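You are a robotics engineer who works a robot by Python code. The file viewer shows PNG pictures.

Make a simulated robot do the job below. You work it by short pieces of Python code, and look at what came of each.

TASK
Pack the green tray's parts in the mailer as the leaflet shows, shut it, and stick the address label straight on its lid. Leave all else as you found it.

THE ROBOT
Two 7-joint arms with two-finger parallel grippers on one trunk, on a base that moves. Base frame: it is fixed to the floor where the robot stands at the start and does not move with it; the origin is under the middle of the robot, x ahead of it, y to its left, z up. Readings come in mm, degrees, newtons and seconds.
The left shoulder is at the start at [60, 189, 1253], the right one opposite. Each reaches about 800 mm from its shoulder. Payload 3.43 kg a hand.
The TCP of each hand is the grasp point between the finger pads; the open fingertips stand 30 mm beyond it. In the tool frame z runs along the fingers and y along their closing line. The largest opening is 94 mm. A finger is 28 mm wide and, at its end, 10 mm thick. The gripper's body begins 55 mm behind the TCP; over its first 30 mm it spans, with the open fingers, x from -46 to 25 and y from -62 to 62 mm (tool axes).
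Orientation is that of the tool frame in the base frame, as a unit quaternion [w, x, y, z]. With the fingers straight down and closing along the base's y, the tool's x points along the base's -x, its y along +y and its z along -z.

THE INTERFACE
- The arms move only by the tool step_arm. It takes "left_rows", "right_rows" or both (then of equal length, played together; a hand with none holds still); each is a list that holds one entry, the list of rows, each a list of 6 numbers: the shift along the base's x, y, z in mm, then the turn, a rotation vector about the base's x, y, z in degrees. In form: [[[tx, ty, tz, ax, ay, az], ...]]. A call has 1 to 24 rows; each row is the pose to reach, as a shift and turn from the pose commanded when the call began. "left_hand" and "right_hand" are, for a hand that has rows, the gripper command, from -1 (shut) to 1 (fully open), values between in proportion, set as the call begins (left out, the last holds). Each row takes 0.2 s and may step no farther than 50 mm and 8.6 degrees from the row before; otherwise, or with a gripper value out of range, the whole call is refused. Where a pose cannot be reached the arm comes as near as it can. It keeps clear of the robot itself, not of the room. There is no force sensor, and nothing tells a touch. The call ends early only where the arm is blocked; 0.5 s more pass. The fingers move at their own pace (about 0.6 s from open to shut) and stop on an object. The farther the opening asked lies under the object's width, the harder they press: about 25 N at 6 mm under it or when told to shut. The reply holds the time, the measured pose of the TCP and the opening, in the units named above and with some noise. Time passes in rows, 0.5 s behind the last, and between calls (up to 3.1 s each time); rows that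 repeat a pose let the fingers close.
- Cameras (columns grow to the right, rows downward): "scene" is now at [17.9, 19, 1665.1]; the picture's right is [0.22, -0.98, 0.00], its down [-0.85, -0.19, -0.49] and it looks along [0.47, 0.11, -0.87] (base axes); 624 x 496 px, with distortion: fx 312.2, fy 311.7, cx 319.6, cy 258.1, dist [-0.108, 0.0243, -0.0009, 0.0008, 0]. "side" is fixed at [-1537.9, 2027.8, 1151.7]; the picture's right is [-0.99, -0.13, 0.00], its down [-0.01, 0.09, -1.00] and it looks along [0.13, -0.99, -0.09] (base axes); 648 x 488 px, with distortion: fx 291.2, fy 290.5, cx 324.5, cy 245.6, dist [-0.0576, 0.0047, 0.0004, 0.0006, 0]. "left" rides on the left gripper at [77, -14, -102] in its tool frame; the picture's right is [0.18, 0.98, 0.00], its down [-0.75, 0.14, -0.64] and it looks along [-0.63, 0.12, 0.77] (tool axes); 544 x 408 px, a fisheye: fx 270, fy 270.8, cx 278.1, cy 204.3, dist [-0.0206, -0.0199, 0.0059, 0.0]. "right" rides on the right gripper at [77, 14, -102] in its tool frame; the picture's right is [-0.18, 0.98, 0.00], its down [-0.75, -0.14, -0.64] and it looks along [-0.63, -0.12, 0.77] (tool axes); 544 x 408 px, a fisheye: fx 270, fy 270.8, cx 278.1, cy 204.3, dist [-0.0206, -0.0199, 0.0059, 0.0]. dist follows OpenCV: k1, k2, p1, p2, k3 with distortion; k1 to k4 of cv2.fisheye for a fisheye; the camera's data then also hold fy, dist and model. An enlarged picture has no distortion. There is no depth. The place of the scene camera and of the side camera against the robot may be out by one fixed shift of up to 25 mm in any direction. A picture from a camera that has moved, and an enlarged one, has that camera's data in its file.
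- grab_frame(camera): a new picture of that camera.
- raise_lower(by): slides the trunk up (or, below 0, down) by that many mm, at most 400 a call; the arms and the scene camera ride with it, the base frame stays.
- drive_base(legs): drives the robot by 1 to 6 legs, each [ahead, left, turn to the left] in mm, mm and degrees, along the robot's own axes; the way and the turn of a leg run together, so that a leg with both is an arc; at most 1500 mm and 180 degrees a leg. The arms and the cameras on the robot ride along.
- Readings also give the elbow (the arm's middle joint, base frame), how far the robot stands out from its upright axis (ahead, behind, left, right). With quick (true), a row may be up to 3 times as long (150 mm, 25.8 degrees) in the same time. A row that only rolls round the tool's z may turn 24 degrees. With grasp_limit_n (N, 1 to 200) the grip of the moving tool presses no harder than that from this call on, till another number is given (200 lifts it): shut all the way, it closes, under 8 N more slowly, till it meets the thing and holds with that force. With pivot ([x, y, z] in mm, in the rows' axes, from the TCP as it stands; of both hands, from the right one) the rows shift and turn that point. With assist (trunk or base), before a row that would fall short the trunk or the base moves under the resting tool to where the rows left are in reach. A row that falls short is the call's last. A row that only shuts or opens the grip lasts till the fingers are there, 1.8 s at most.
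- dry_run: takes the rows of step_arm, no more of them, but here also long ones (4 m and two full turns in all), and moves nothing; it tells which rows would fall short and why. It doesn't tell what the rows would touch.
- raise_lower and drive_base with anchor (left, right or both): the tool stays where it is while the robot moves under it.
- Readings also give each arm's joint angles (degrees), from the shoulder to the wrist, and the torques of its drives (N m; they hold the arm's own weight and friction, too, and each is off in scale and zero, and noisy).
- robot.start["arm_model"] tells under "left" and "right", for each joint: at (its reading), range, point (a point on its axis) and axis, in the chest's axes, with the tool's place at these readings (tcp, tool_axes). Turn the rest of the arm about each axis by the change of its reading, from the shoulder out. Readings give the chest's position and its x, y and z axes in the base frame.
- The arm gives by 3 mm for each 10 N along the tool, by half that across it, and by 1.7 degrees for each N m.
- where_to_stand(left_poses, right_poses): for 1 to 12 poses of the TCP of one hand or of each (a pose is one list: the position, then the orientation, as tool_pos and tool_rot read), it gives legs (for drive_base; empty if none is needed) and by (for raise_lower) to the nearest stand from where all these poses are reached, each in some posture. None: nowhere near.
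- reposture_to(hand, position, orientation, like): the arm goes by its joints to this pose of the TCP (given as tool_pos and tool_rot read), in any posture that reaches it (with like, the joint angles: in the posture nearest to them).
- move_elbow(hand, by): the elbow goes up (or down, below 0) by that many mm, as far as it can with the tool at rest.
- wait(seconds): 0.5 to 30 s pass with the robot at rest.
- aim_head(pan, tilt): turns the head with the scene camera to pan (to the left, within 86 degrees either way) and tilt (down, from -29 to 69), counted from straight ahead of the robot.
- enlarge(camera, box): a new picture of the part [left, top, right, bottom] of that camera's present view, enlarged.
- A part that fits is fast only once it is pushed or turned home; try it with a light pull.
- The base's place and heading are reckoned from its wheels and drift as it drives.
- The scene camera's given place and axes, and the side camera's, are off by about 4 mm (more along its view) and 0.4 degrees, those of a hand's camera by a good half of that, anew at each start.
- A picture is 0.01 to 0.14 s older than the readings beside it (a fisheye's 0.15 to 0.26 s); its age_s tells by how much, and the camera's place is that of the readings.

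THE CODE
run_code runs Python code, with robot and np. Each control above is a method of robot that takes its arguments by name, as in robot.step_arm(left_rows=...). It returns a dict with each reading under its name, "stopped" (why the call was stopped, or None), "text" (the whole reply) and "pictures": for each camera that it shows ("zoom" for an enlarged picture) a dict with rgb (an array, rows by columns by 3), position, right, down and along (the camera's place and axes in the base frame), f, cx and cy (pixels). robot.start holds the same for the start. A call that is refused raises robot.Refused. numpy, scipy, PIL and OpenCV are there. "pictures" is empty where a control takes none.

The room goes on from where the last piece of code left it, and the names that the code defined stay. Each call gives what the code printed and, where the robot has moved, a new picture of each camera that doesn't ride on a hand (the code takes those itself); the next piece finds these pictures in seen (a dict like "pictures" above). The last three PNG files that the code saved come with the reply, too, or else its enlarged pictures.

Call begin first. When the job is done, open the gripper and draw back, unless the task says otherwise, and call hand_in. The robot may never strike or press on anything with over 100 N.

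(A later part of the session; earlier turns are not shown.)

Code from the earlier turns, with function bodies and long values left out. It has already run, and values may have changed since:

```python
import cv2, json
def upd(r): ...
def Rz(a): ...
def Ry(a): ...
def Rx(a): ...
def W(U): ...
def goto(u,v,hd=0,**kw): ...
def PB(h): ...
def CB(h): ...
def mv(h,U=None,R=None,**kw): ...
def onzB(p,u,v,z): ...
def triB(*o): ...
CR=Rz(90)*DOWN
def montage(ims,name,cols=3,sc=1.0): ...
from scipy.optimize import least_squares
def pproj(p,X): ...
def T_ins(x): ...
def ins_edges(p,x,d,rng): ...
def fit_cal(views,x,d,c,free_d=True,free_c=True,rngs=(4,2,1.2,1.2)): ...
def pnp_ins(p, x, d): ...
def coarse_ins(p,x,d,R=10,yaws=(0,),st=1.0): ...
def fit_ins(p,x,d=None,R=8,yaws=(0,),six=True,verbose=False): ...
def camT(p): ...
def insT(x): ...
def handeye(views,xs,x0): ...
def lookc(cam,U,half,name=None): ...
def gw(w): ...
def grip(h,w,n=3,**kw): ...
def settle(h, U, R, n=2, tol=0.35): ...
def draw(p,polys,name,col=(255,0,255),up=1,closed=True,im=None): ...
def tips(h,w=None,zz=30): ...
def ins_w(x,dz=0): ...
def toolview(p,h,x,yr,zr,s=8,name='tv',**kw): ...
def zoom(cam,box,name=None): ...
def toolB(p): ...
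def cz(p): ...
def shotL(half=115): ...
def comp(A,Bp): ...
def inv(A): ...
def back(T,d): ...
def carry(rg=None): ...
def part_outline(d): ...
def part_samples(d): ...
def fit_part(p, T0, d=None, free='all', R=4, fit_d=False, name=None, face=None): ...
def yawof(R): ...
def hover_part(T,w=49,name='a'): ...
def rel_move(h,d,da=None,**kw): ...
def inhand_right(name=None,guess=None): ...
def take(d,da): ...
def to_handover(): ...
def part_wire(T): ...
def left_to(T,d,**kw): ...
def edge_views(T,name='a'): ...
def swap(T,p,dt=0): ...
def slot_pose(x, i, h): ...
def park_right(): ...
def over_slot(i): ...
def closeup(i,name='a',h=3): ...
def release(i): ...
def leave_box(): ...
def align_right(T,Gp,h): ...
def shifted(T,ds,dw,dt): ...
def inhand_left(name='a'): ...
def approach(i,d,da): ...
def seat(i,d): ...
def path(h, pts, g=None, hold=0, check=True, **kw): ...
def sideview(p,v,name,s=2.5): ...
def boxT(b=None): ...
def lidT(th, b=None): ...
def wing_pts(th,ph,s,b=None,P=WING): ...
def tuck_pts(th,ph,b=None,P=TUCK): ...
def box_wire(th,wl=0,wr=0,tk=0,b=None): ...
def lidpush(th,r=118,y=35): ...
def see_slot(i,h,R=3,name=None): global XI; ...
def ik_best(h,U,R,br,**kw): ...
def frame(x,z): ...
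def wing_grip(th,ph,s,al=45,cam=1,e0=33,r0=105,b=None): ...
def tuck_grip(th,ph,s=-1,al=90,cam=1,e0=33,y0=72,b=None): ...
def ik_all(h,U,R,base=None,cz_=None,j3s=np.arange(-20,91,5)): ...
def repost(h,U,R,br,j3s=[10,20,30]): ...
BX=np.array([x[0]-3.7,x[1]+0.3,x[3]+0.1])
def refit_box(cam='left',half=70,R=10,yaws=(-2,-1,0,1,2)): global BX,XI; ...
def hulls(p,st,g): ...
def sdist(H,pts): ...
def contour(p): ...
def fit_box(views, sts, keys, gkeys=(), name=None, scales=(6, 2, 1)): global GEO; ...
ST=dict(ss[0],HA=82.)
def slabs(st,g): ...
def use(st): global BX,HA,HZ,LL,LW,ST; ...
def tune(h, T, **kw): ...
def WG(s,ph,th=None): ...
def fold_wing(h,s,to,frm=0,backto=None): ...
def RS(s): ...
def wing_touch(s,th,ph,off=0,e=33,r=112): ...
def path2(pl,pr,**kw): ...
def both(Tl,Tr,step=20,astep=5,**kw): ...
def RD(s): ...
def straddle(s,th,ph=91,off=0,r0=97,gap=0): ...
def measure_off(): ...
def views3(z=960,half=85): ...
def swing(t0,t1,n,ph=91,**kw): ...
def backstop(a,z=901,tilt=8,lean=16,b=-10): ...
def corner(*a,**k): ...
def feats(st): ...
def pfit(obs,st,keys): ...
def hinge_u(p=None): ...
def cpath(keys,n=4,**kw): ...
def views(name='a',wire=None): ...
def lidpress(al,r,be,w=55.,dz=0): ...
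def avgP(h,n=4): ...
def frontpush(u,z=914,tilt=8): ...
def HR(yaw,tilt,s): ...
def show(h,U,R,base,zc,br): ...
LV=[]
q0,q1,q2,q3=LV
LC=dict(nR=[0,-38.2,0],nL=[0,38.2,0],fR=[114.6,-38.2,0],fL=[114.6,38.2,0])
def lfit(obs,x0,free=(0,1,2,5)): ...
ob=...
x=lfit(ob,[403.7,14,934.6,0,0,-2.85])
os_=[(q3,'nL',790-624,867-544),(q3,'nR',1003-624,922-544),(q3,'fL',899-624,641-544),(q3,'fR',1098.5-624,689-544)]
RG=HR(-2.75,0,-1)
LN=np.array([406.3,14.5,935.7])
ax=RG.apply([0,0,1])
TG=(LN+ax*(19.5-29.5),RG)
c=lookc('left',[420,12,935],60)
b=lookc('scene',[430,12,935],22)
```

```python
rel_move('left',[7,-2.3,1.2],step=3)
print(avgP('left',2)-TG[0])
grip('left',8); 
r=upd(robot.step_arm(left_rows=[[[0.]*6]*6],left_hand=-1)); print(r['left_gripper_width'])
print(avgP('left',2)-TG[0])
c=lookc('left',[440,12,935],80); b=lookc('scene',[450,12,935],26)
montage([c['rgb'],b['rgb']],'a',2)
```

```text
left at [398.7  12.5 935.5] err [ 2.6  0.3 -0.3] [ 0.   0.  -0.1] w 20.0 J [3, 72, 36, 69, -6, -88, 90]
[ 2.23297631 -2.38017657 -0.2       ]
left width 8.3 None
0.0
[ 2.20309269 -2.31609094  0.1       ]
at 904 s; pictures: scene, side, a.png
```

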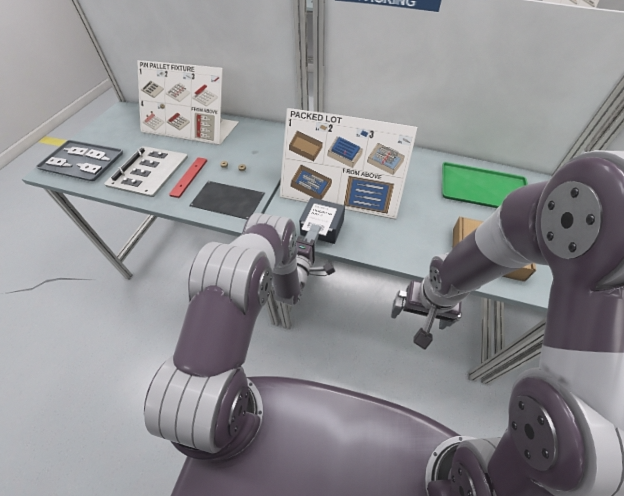

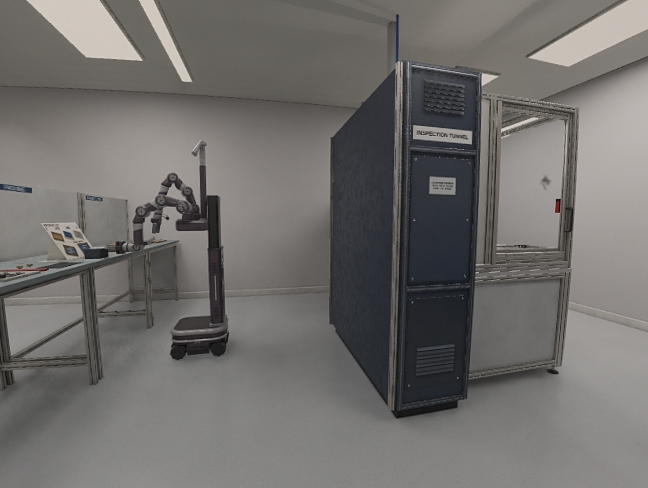

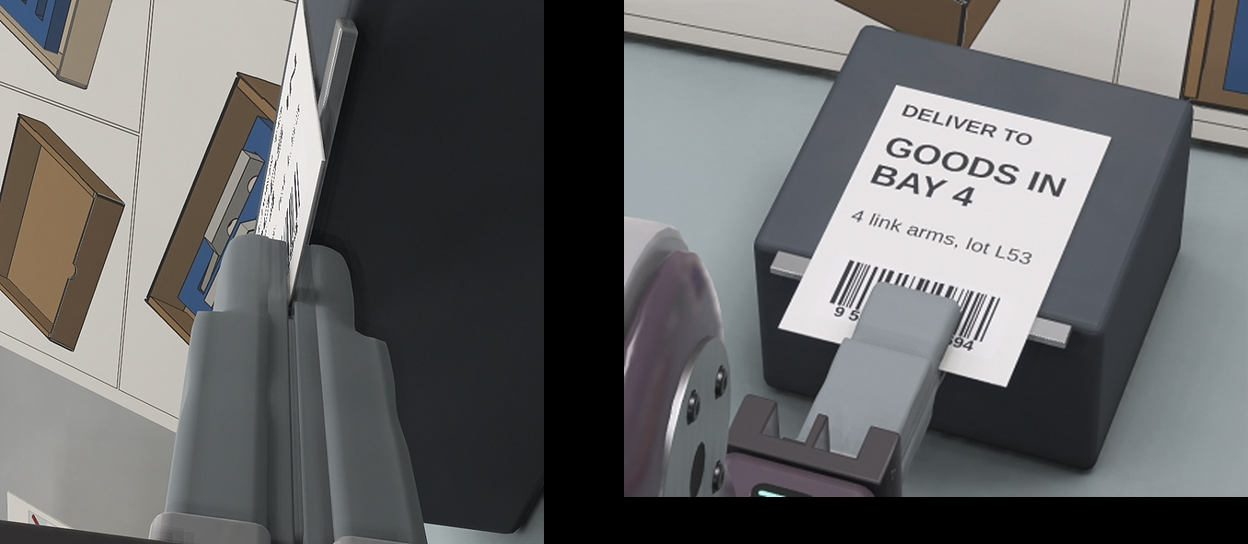

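```python
rel_move('left',[-6,0.3,6],step=2)
c=lookc('left',[440,12,935],80); b=lookc('scene',[450,12,935],26)
montage([c['rgb'],b['rgb']],'a',2)
```

```text
left at [390.6  12.9 941.2] err [ 0.4  0.4 -0.6] [-0.1  0.1 -0.1] w 0.0 J [3, 70, 37, 72, -6, -89, 90]
at 905 s; pictures: scene, side, a.png
```

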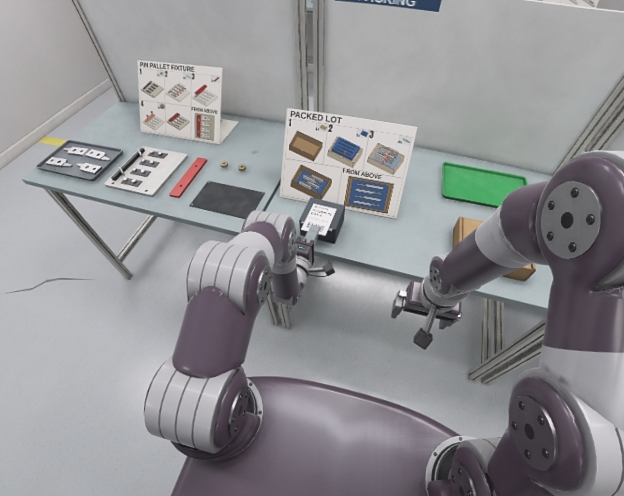

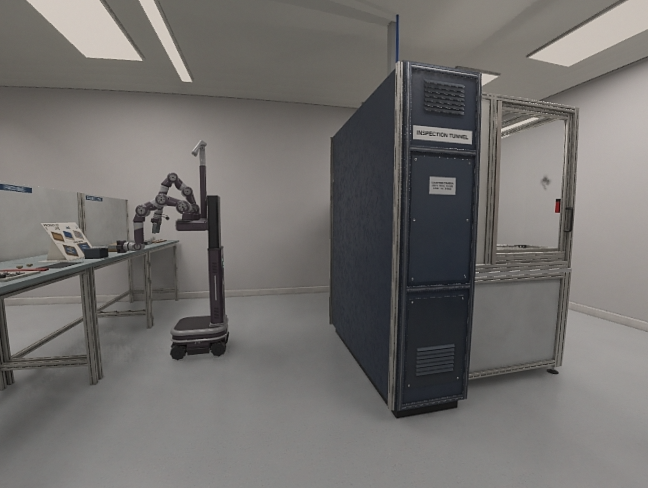

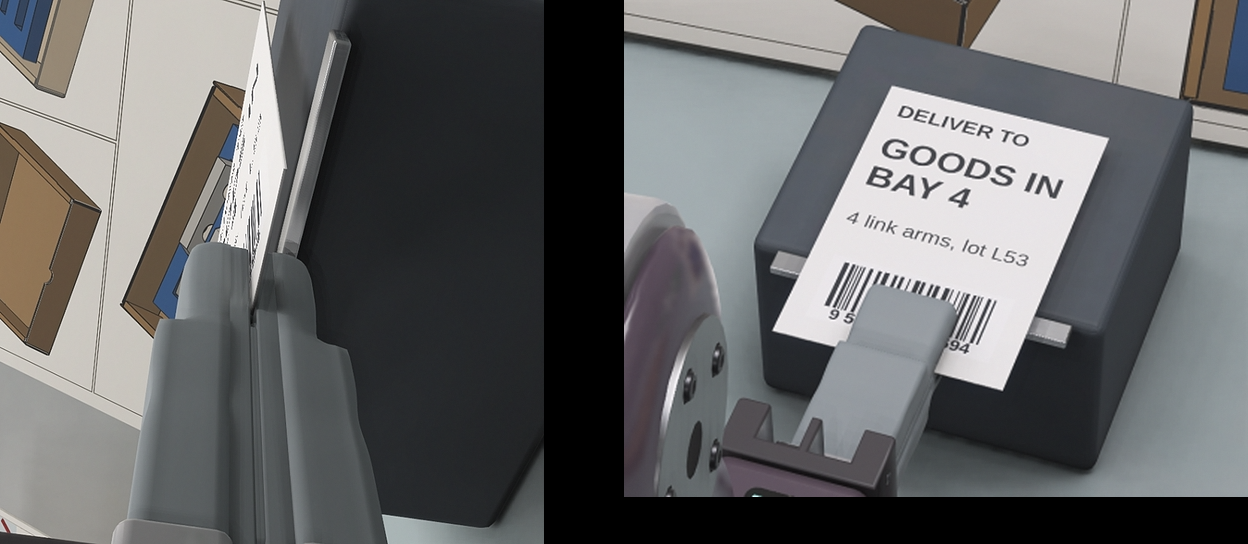

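```python
rel_move('left',[-20,0,40],step=10)
mv('left',[310,-20,1020],HR(0,10,-1),step=20,astep=4)
goto(-198,-560); goto(10,-560)
upd(robot.aim_head(pan=3,tilt=58))
print(PB('left')[0],PB('right')[0])
b=lookc('scene',[528,-480,950],70); c=lookc('left',PB('left')[0]+[50,0,-10],130)
montage([b['rgb'],c['rgb']],'a',2)
```

```text
left at [370.5  14.1 981.4] err [ 0.3  1.6 -0.4] [-0.1  0.1 -0.1] w 0.0 J [4, 60, 41, 81, -7, -93, 90]
left at [ 309.6  -17.2 1019.6] err [-0.4  2.8 -0.4] [-0.1 -0.4 -0.1] w 0.0 J [-5, 42, 47, 102, 4, -91, 91]
base [-198.7 -563.1    0.3] stopped None out [544.0, 254.0, 262.0, 268.0]
base [   4.4 -559.3    0.3] stopped None out [544.0, 259.0, 260.0, 270.0]
[ 515.10501092 -391.3793527  1020.6       ] [ 360.43620053 -667.21439234 1057.9       ]
at 914 s; pictures: scene, side, a.png
```

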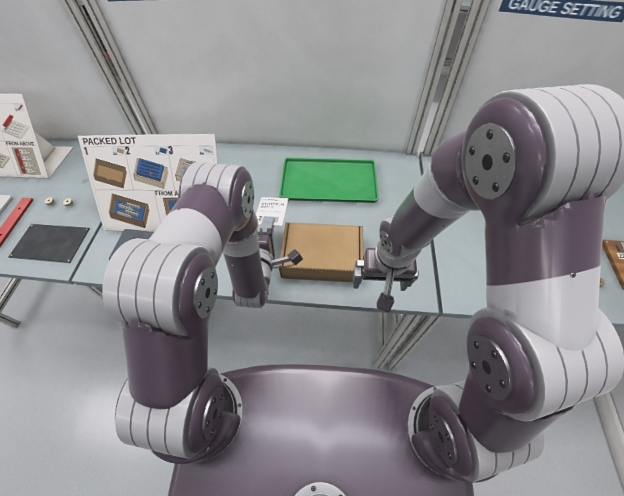

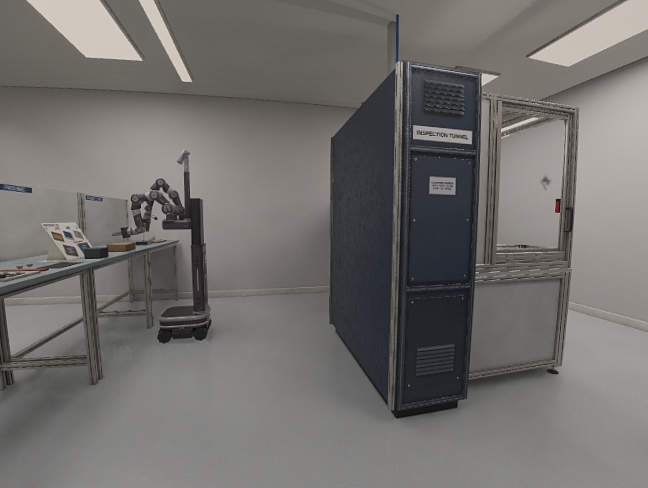

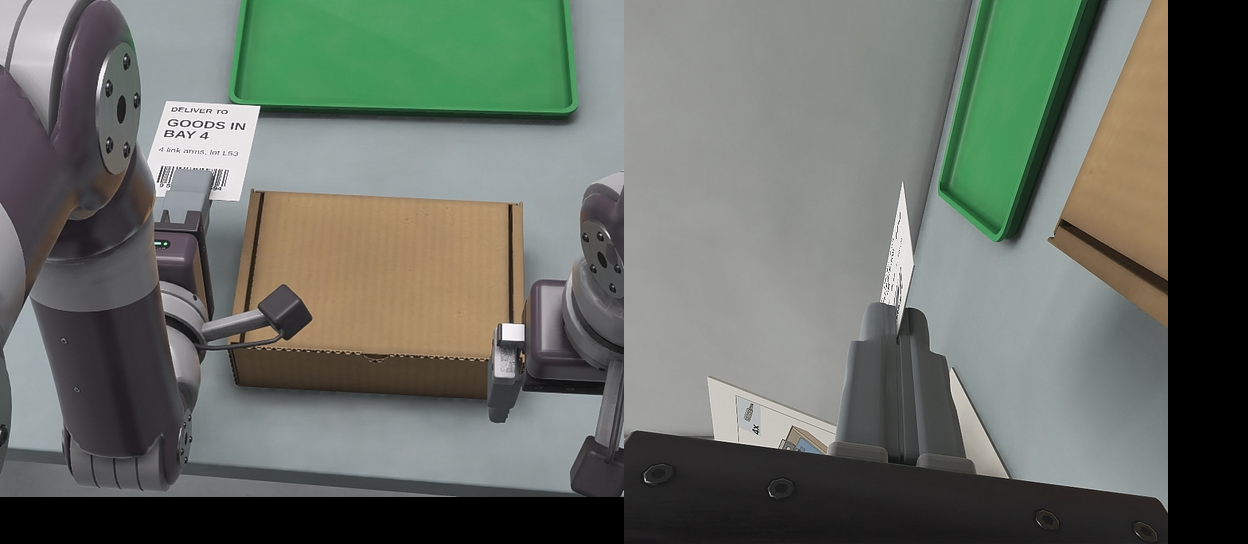

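```python
RP=Ry(-10)*CR
mv('right',[540,-680,1050],RP,step=25,astep=8)
a=lookc('right',[528,-530,925],130); b=lookc('scene',[528,-530,920],50); c=lookc('left',[560,-500,925],150)
s6,_=fit_box([(a,0),(b,0),(c,0)],[dict(ST,u=530,th=-91,tk=88,HA=75)],['u','v','yaw'],name='a')
for p in (a,b,c): fit_box([(p,0)],[s6[0]],['u','v','yaw'])
```

```text
right at [ 539.5 -679.8 1050.2] err [-0.5  0.2  0.2] [-0.1 -0.   0.2] w 93.5 J [-9, 44, 2, 96, -4, 29, -78]
{'u': 529.9, 'v': -532.0, 'yaw': -0.2, 'th': -91.0, 'wl': 89.0, 'wr': 89.0, 'tk': 88.0, 'HA': 75.0}
med px 9.79 {}
{'u': 532.8, 'v': -530.4, 'yaw': 0.6, 'th': -91.0, 'wl': 89.0, 'wr': 89.0, 'tk': 88.0, 'HA': 75.0}
med px 1.32 {}
{'u': 529.7, 'v': -532.2, 'yaw': -0.1, 'th': -91.0, 'wl': 89.0, 'wr': 89.0, 'tk': 88.0, 'HA': 75.0}
med px 1.18 {}
{'u': 625.9, 'v': -649.7, 'yaw': -112.9, 'th': -91.0, 'wl': 89.0, 'wr': 89.0, 'tk': 88.0, 'HA': 75.0}
med px 76.2 {}
at 917 s; pictures: scene, side, a.png
```

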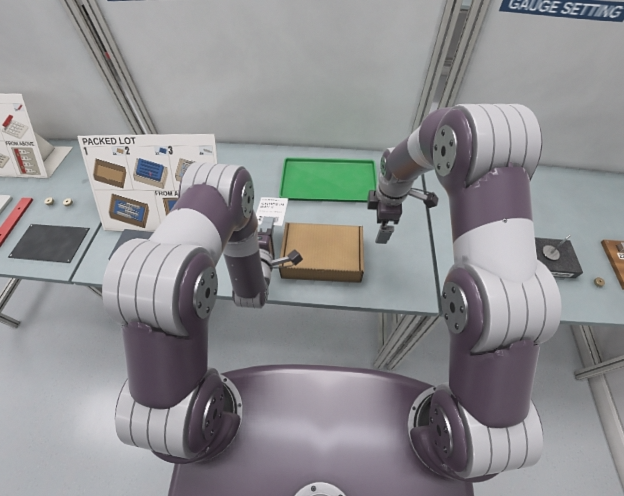

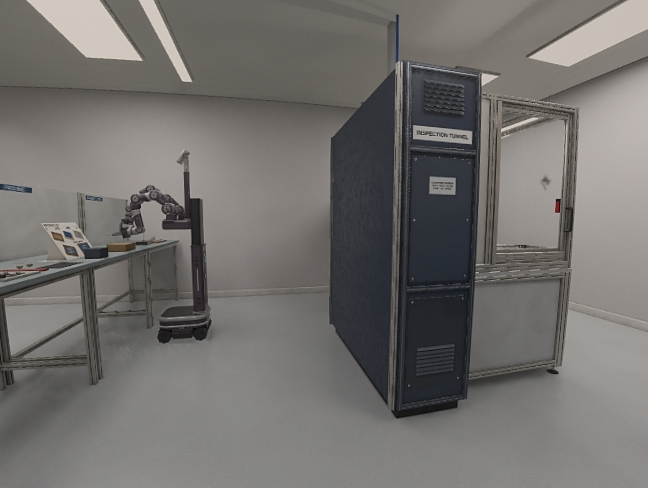

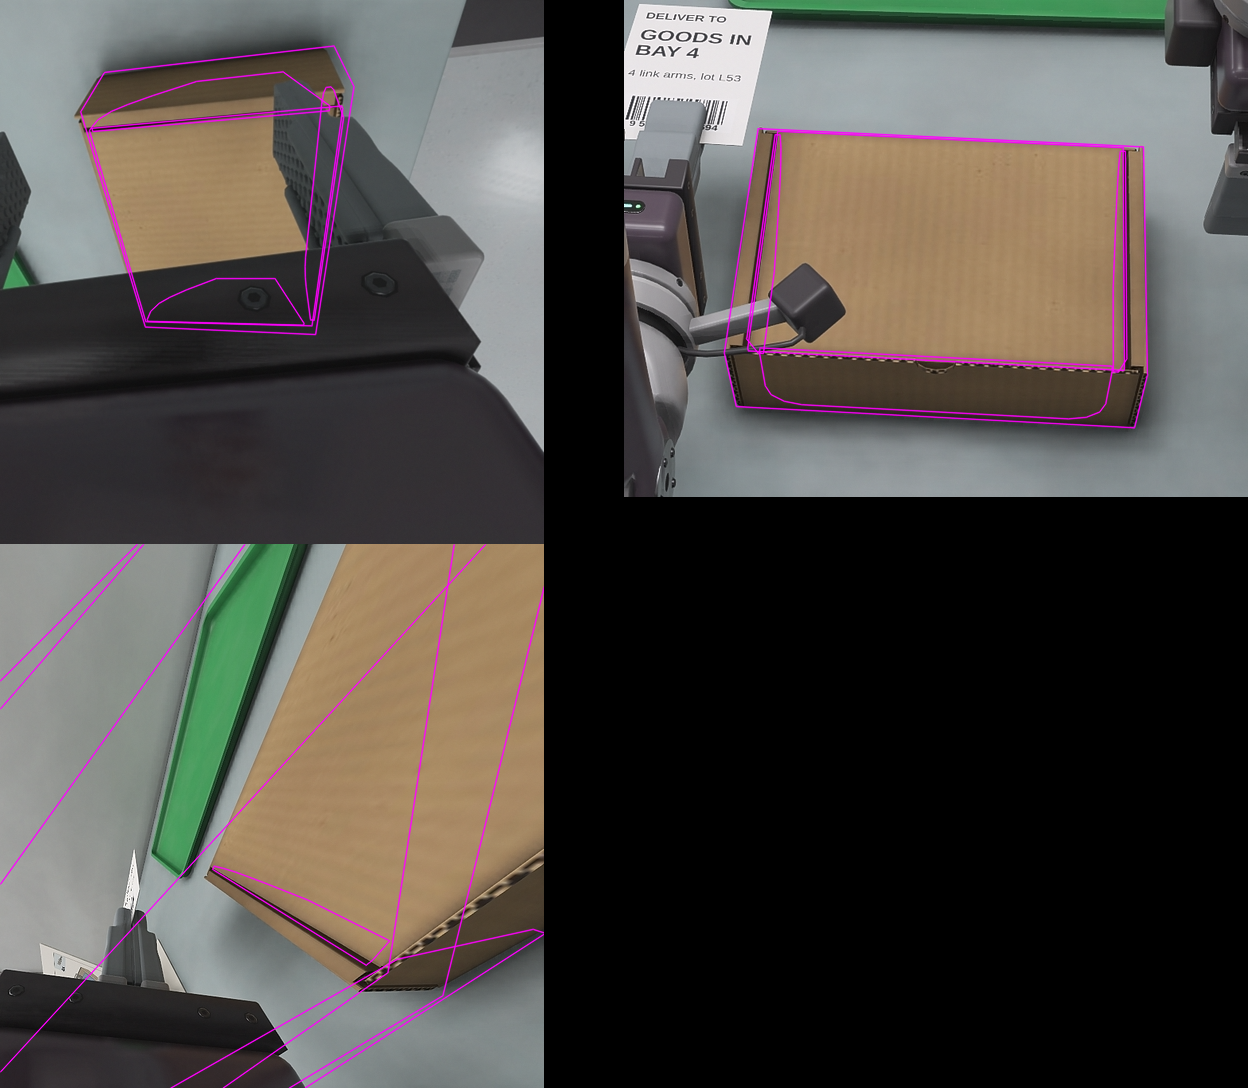

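```python
use(dict(ST,u=532.,v=-531.,yaw=0.3,th=-91.3))
def place(h,tilt=10.5,yaw=0.,da=0,db=0):
    R=Rz(BX[2])*HR(yaw,tilt,-1); far=boxT()[0]+Rz(BX[2]).apply([58+da,db,926.5+h])
    return (far-R.apply([-2.3,0,122.4]),R)
T=place(45); mv('left',T[0],T[1],step=20)
T=place(10); tune('left',T,step=10)
mv('right',[560,-600,1040],RP,step=25)
upd(robot.wait(seconds=0.5))
a=lookc('right',[530,-531,930],130); b=lookc('scene',[528,-531,930],42); c=lookc('left',[570,-531,935],70)
montage([a['rgb'],b['rgb'],c['rgb']],'a',3); print(PB('left')[0]-T[0])
```

```text
left at [ 469.3 -535.5  993.8] err [-0.3 -1.9 -0. ] [ 0.2 -0.   0. ] w 0.0 J [-39, 47, 47, 96, 39, -87, 96]
left at [ 471.  -532.3  957.5] err [ 1.  -0.5 -1.3] [ 0.  -0.   0.1] w 0.0 J [-39, 54, 47, 89, 38, -88, 97]
right at [ 560.1 -598.5 1040.7] err [0.1 1.5 0.7] [-0.3 -0.2 -0.2] w 93.5 J [-18, 51, 0, 85, -6, 35, -67]
[-0.05065128  2.05185242 -1.00562832]
at 922 s; pictures: scene, side, a.png
```

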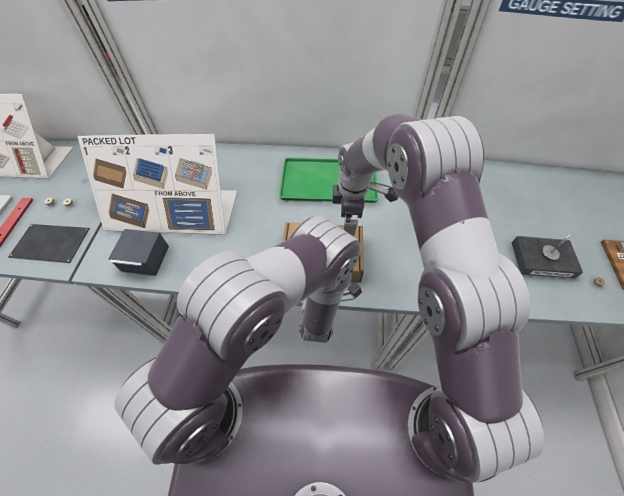

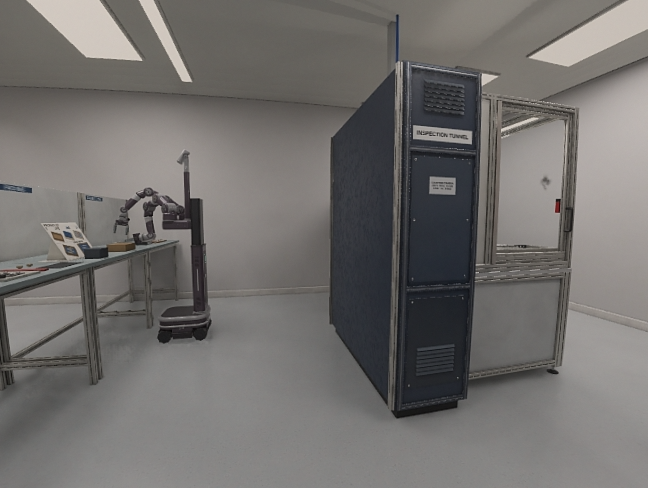

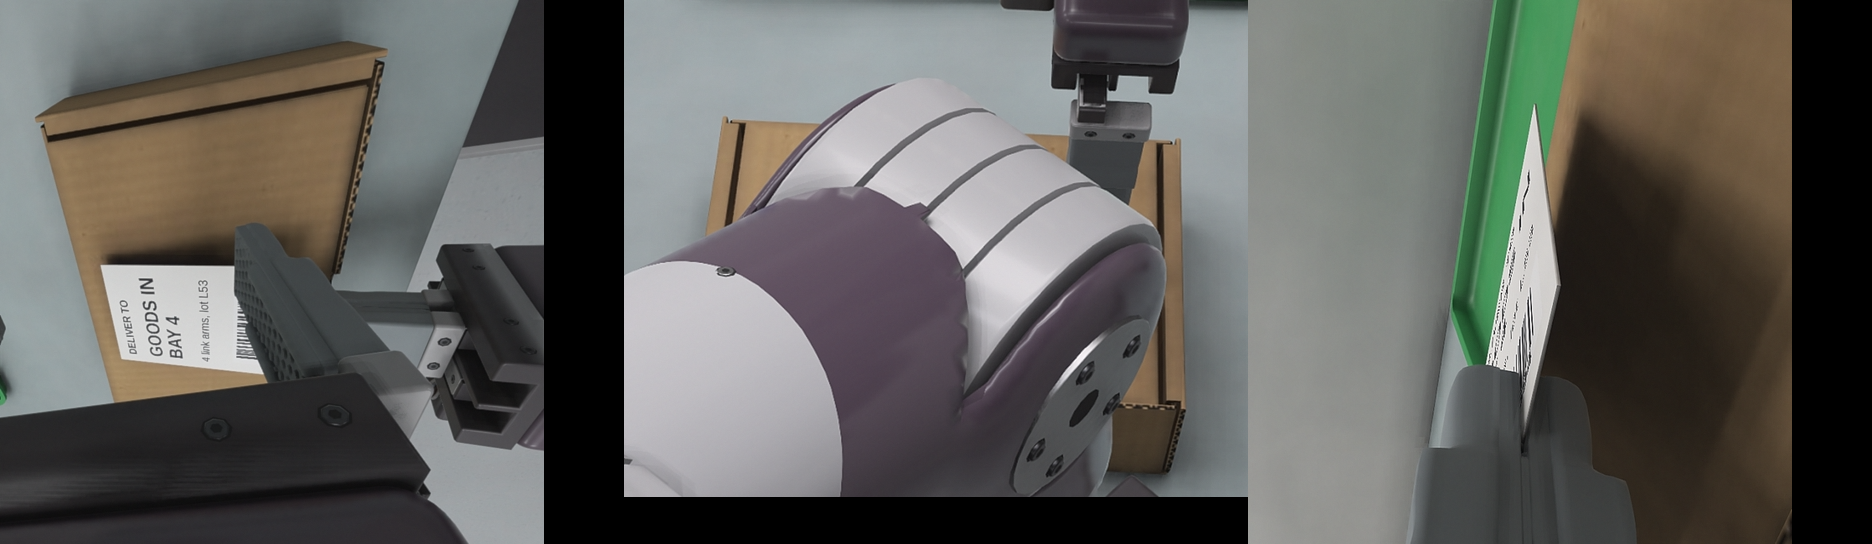

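```python
mv('right',[530,-580,1040],RP,step=25); upd(robot.wait(seconds=0.5))
a2=lookc('right',[535,-545,930],115)
P,R=PB('left'); lab=[P+R.apply([[-2.3+x,0,z] for x,z in [(38.2,7.8),(38.2,122.4),(-38.2,122.4),(-38.2,7.8)]])]
im=cv2.resize(a2['rgb'],None,fx=2,fy=2,interpolation=cv2.INTER_CUBIC)
im2=draw(a2,lab+box_wire(-91.3,89,89,88)[:3],None,up=2)
montage([im,im2],'a',2); print(np.round(lab[0],1))
for n,(x,y,z) in dict(fR=(102,265,936),fL=(121,358,936),h1=(46,128,926.5),h2=(113,400,926.5),s1=(48,136,925),s2=(366,82,923)).items(): print(n,onzB(a,x,y,z))
```

```text
right at [ 530.6 -578.4 1040.3] err [0.6 1.6 0.3] [-0.2 -0.4 -0.1] w 93.5 J [-21, 47, 2, 90, -8, 31, -62]
[[ 477.2 -567.5  956.4]
 [ 589.9 -567.   935.4]
 [ 589.5 -490.6  935.4]
 [ 476.9 -491.1  956.5]]
fR [ 589.3 -566.4  936. ]
fL [ 590.4 -491.   936. ]
h1 [ 605.6 -640.7  926.5]
h2 [ 608.5 -435.   926.5]
s1 [ 606.2 -636.7  925. ]
s2 [ 459.3 -635.7  923. ]
at 923 s; pictures: scene, side
```

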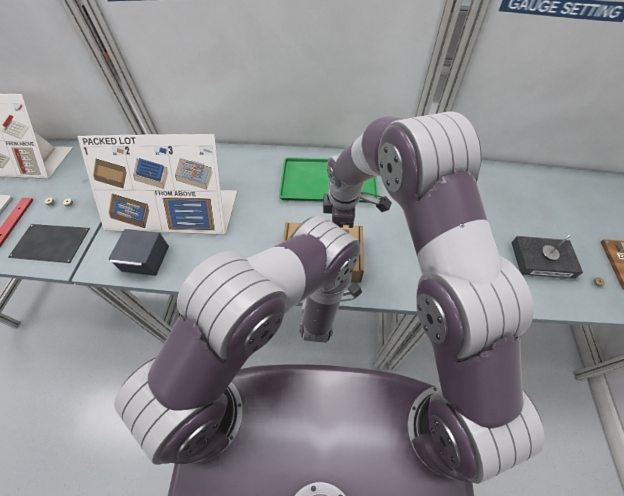

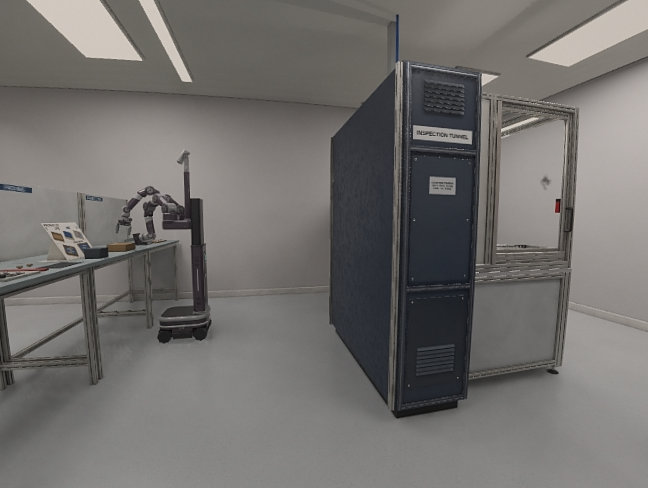

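```python
RP=Ry(-6)*CR
def presspose(u,v,z): return (np.array([u,v,z])-RP.apply([0,0,29.5]),RP)
Tp=presspose(586,-531.5,960)
mv('right',Tp[0]+[0,-20,25],RP,g=-1,step=20); tune('right',Tp,step=15)
rel_move('left',[0,-2.5,-5],step=2.5)
ims=[]
for k in range(2):
    print(avgP('left',2)); ims+=[lookc('left',[585,-562,930],30)['rgb'],lookc('right',[585,-560,930],50)['rgb']]
    if k==0: rel_move('left',[0,0,-2.5])
montage(ims,'b',2)
```

```text
right at [ 582.2 -551.7 1014.3] err [-0.7 -0.2 -0. ] [-0.3 -0.2 -0.2] w 0.0 J [-22, 64, -3, 68, -4, 46, -66]
right at [ 581.7 -531.1  988.1] err [-1.9  0.2 -1.3] [-0.1 -0.2 -0. ] w 0.0 J [-24, 68, -3, 63, -4, 46, -64]
left at [ 469.7 -533.3  953.2] err [-0.3  0.9 -0.6] [ 0.   0.1 -0.1] w 0.0 J [-39, 56, 47, 88, 38, -88, 96]
[ 469.74796328 -533.53964332  953.45      ]
left at [ 469.9 -532.8  950.7] err [-0.1  1.5 -0.6] [ 0.   0.1 -0.1] w 0.0 J [-39, 56, 47, 88, 38, -88, 97]
[ 469.92761013 -532.75368721  950.8       ]
at 929 s; pictures: scene, side, b.png
```

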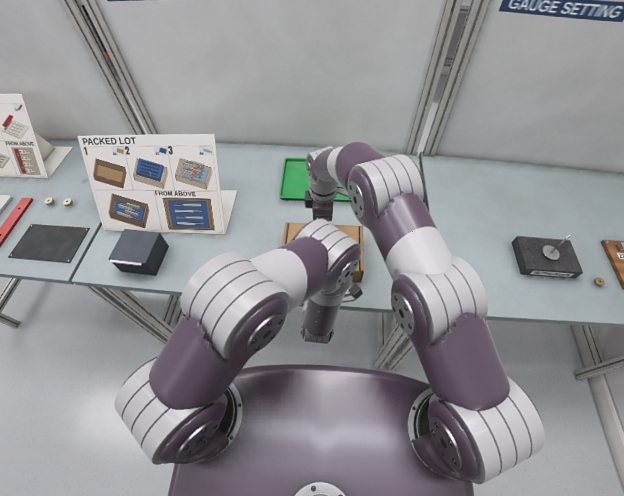

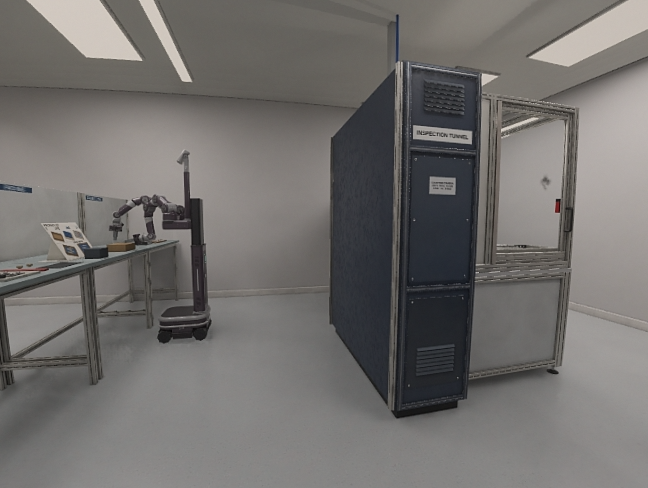

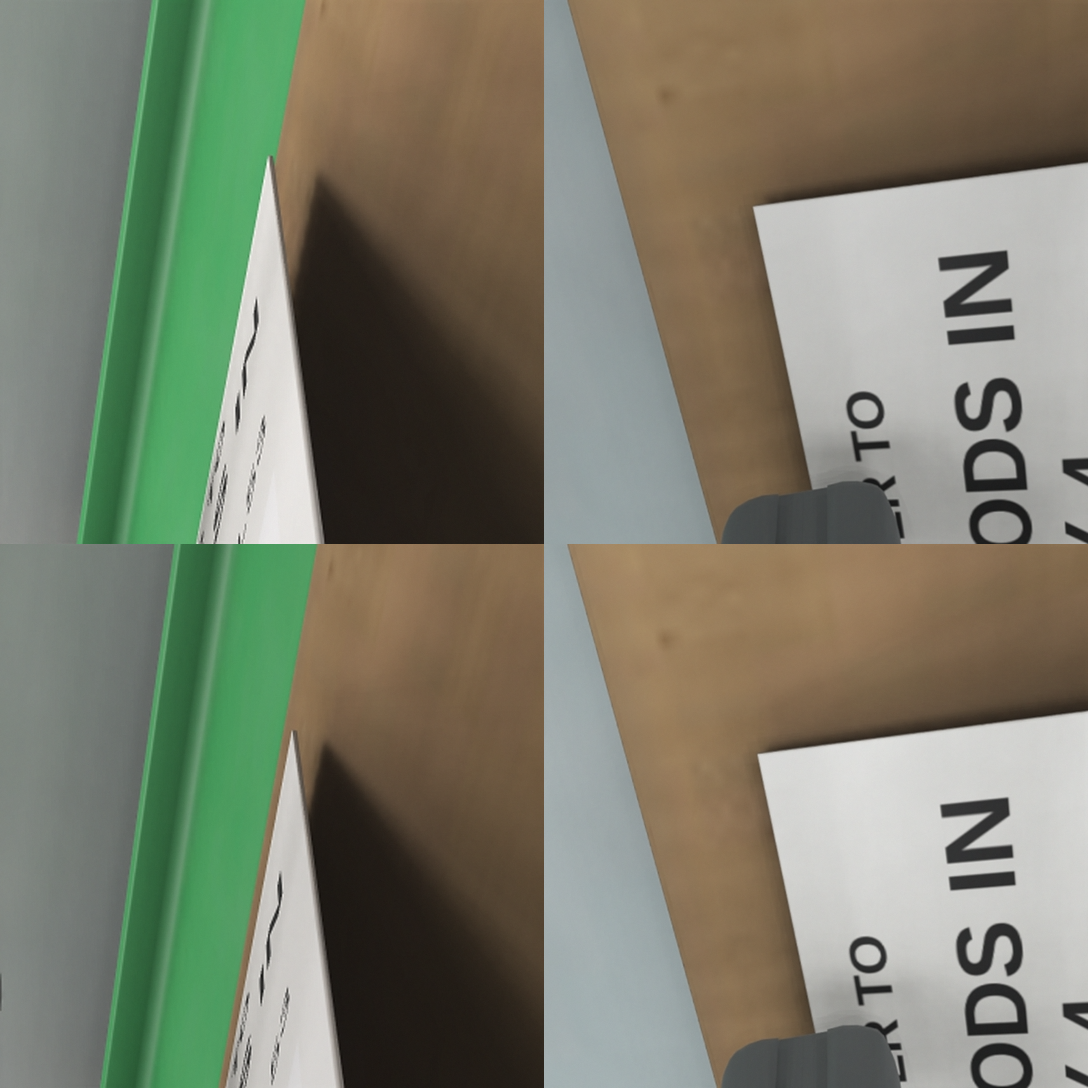

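```python
rel_move('left',[0,-0.5,-3.6],step=1.2)
ims=[lookc('left',[585,-562,927],30)['rgb']]
Tp=presspose(585,-531.5,935); tune('right',Tp,step=8)
print(avgP('left',2),PB('right')[0]-Tp[0])
ims+=[lookc('left',[580,-540,932],30)['rgb'],lookc('right',[565,-540,930],90)['rgb']]
montage(ims,'b',3)
```

```text
left at [ 472.1 -533.9  946.7] err [ 2.1  0.9 -1. ] [ 0.1 -0.1 -0.1] w 0.0 J [-39, 57, 47, 87, 38, -88, 97]
right at [ 583.  -531.9  965.8] err [-0.8 -0.1 -0. ] [-0.1 -0.2 -0. ] w 0.0 J [-23, 71, -3, 61, -4, 44, -64]
[ 472.17423564 -533.89064536  947.1       ] [ 1.12841326 -0.38996388  1.56160409]
at 932 s; pictures: scene, side, b.png
```

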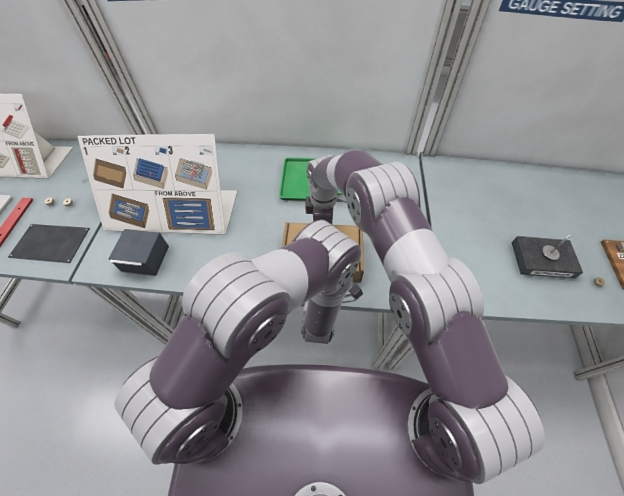

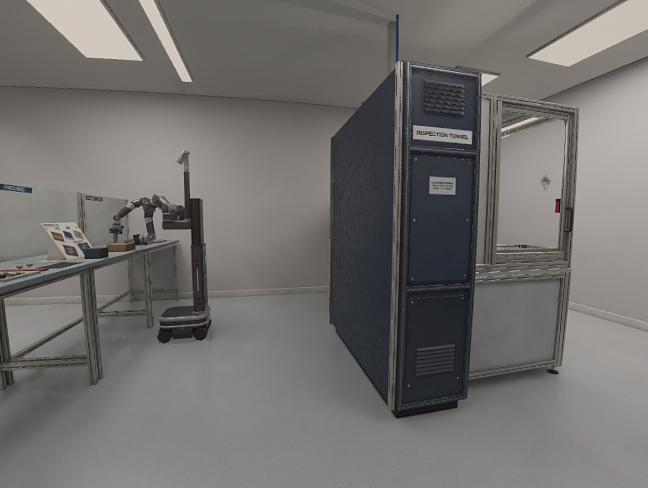

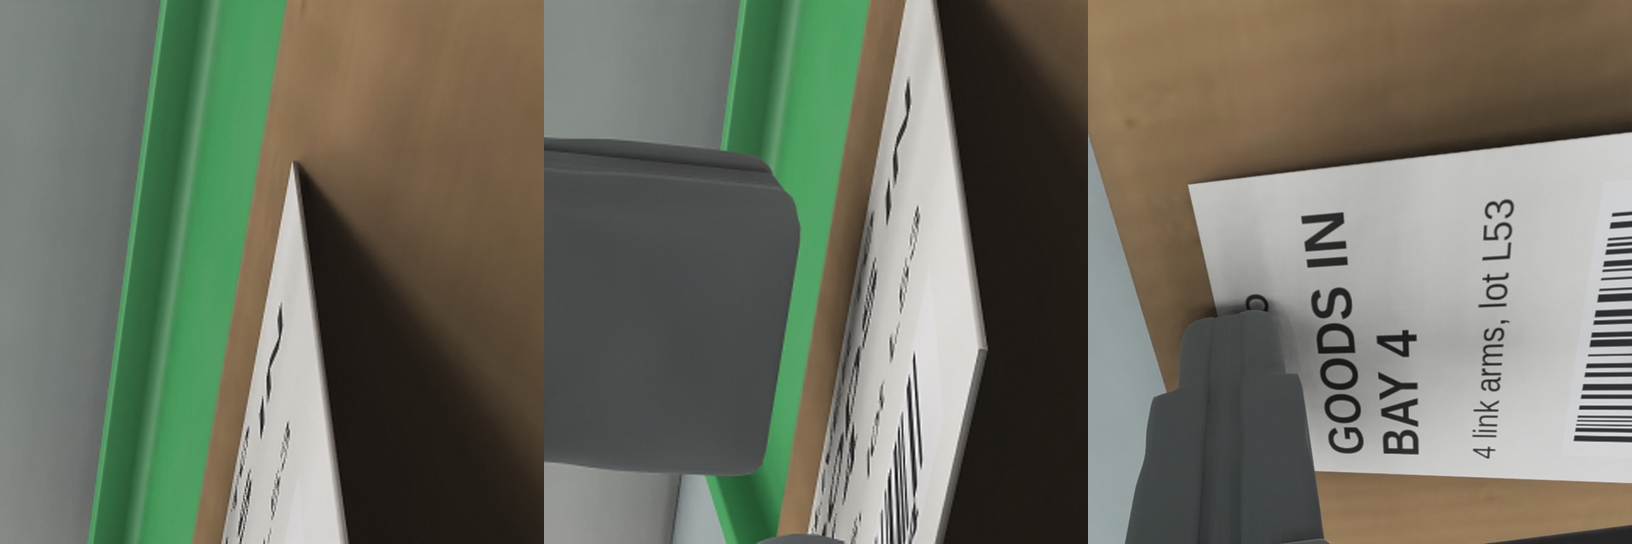

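```python
e0=avgP('right',2)-CB('right')[0]; ims=[]
for d in (5.5,2):
    rel_move('right',[0,0,-d],step=1.5); print(avgP('right',2)-CB('right')[0]-e0, PB('left')[0])
    ims+=[lookc('left',[580,-540,932],30)['rgb'],lookc('right',[580,-540,930],40)['rgb']]
montage(ims,'b',2)
```

```text
right at [ 583.3 -531.2  960.4] err [-0.6  0.6  0.1] [-0.1 -0.2 -0. ] w 0.0 J [-23, 72, -2, 61, -4, 44, -64]
[0.35048437 0.67056745 0.2       ] [ 472.04606436 -533.9504126   947.1       ]
right at [ 583.4 -531.2  959.9] err [-0.4  0.7  1.6] [-0.1 -0.2 -0. ] w 0.0 J [-23, 72, -2, 61, -4, 44, -64]
[0.36758538 0.71755208 1.5       ] [ 472.04606436 -533.9504126   947.1       ]
at 937 s; pictures: scene, side, b.png
```

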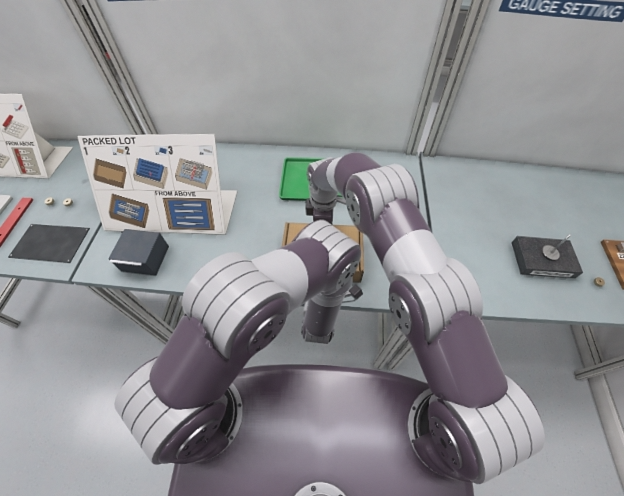

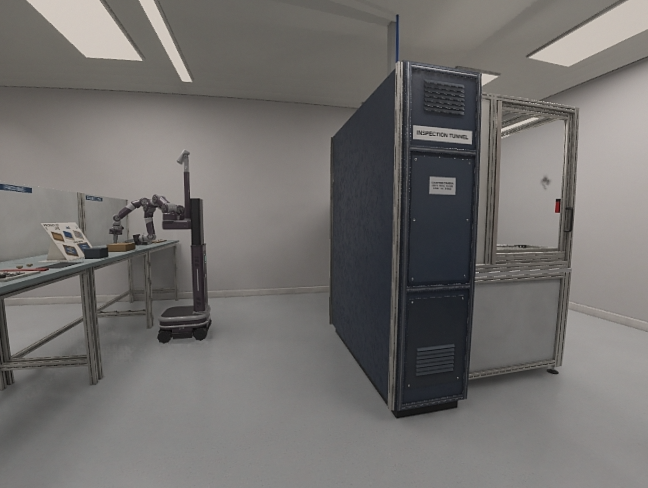

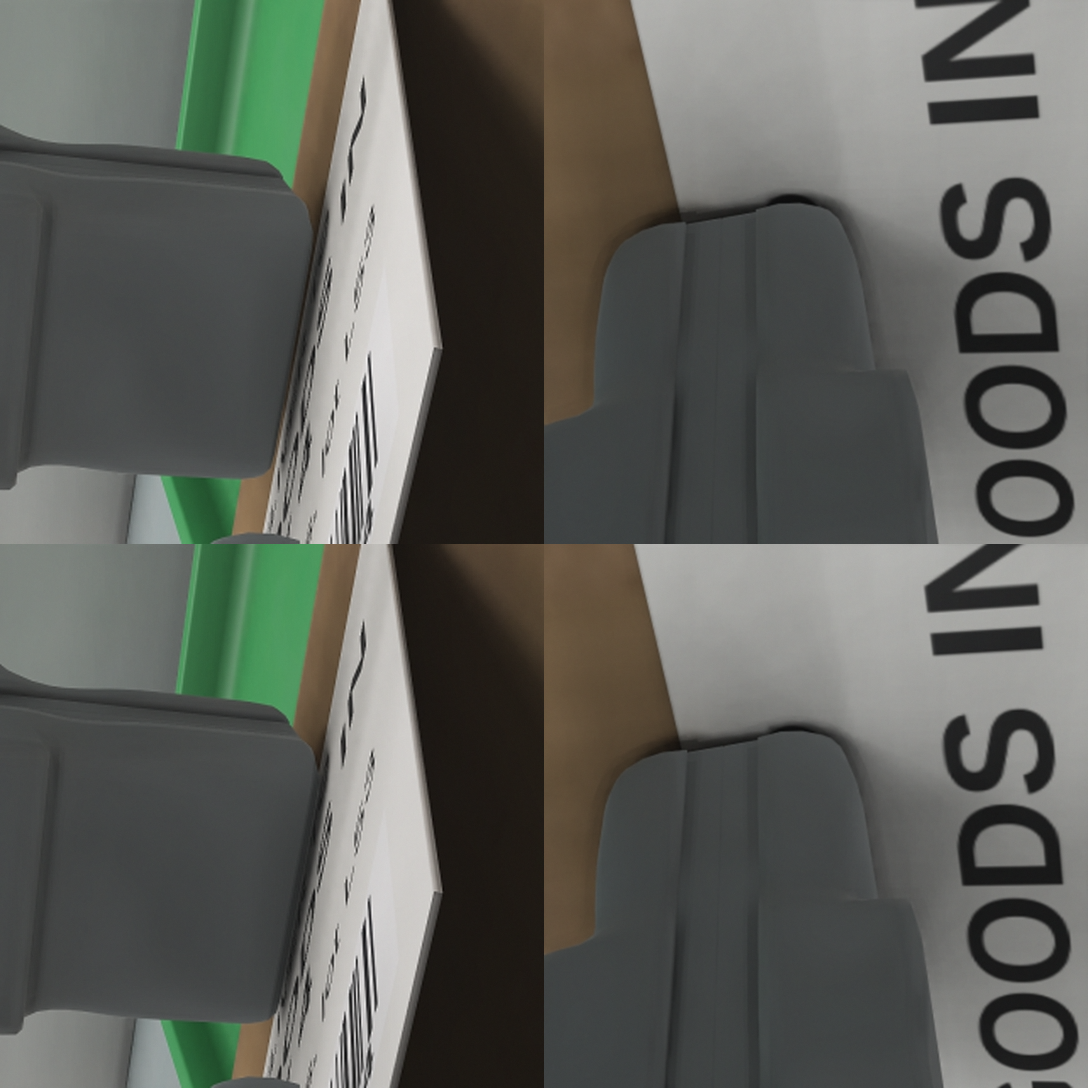

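```python
rel_move('right',[0,0,-1.5]); print(avgP('right',2)-CB('right')[0]-e0, PB('left')[0])
ims=[lookc('right',[540,-540,930],110)['rgb']]
grip('left',6,n=4)
ims+=[lookc('left',[520,-540,935],70)['rgb']]
ax=PB('left')[1].apply([0,0,1])
rel_move('left',-ax*10,step=2)
ims+=[lookc('right',[540,-540,930],110)['rgb'],lookc('left',[520,-540,935],70)['rgb']]
montage(ims,'b',2)
```

```text
right at [ 584.  -531.1  957.4] err [0.1 0.8 0.6] [-0.2 -0.3 -0.1] w 0.0 J [-23, 72, -2, 61, -4, 44, -64]
[0.95713874 0.87543443 0.5       ] [ 472.04606436 -533.9504126   947.1       ]
left width 6.0 None
left at [ 459.8 -534.4  949. ] err [-0.4  0.4 -0.6] [0.  0.3 0. ] w 6.0 J [-40, 56, 48, 88, 40, -88, 98]
at 941 s; pictures: scene, side, b.png
```

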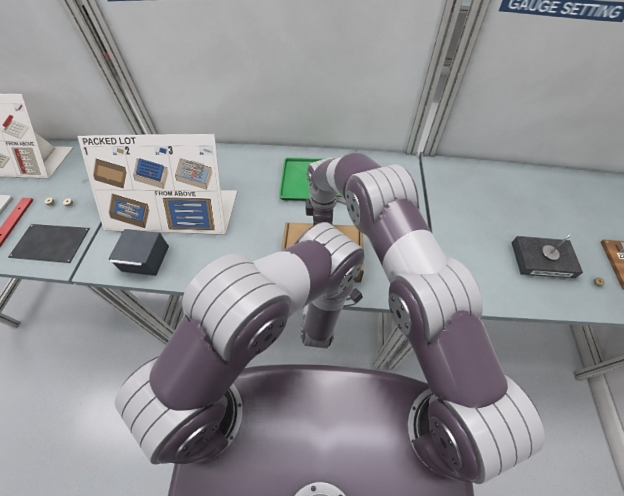

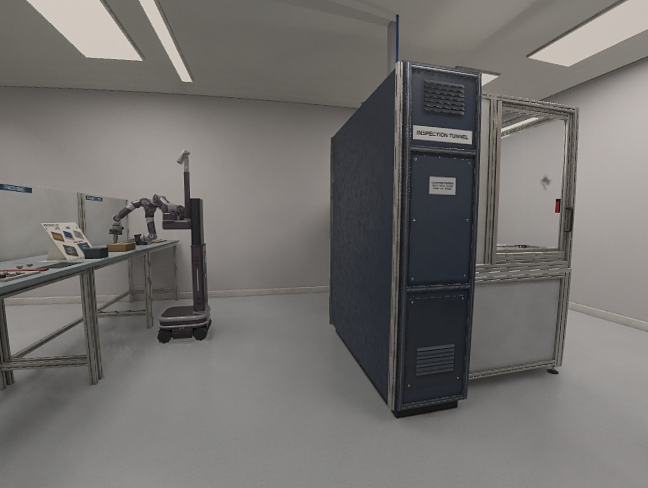

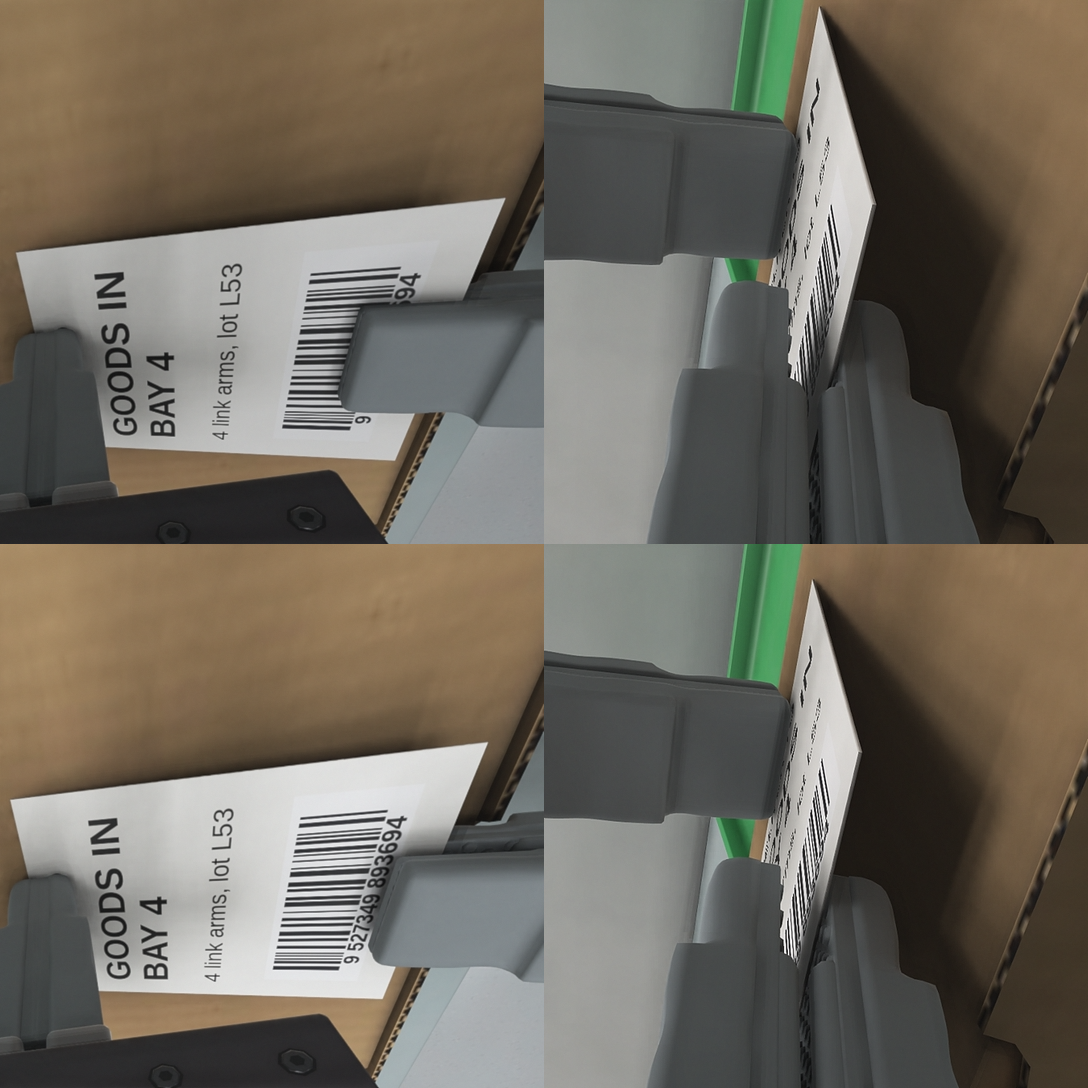

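```python
rel_move('left',[-16,0,0.5],step=2)
rel_move('left',[-20,0,10],step=10)
a=lookc('right',[540,-540,930],120); c=lookc('left',[520,-540,930],80)
montage([a['rgb'],c['rgb']],'b',2); print(PB('right')[0]-CB('right')[0]-e0)
```

```text
left at [ 443.4 -535.1  950.6] err [-0.7 -0.3  0.5] [0.  0.3 0. ] w 5.9 J [-43, 55, 49, 90, 42, -90, 100]
left at [ 424.4 -534.1  959.9] err [ 0.3  0.7 -0.2] [0.1 0.2 0.1] w 5.9 J [-46, 48, 57, 89, 45, -89, 100]
[-0.50404832  0.07704081  1.2       ]
at 944 s; pictures: scene, side, b.png
```

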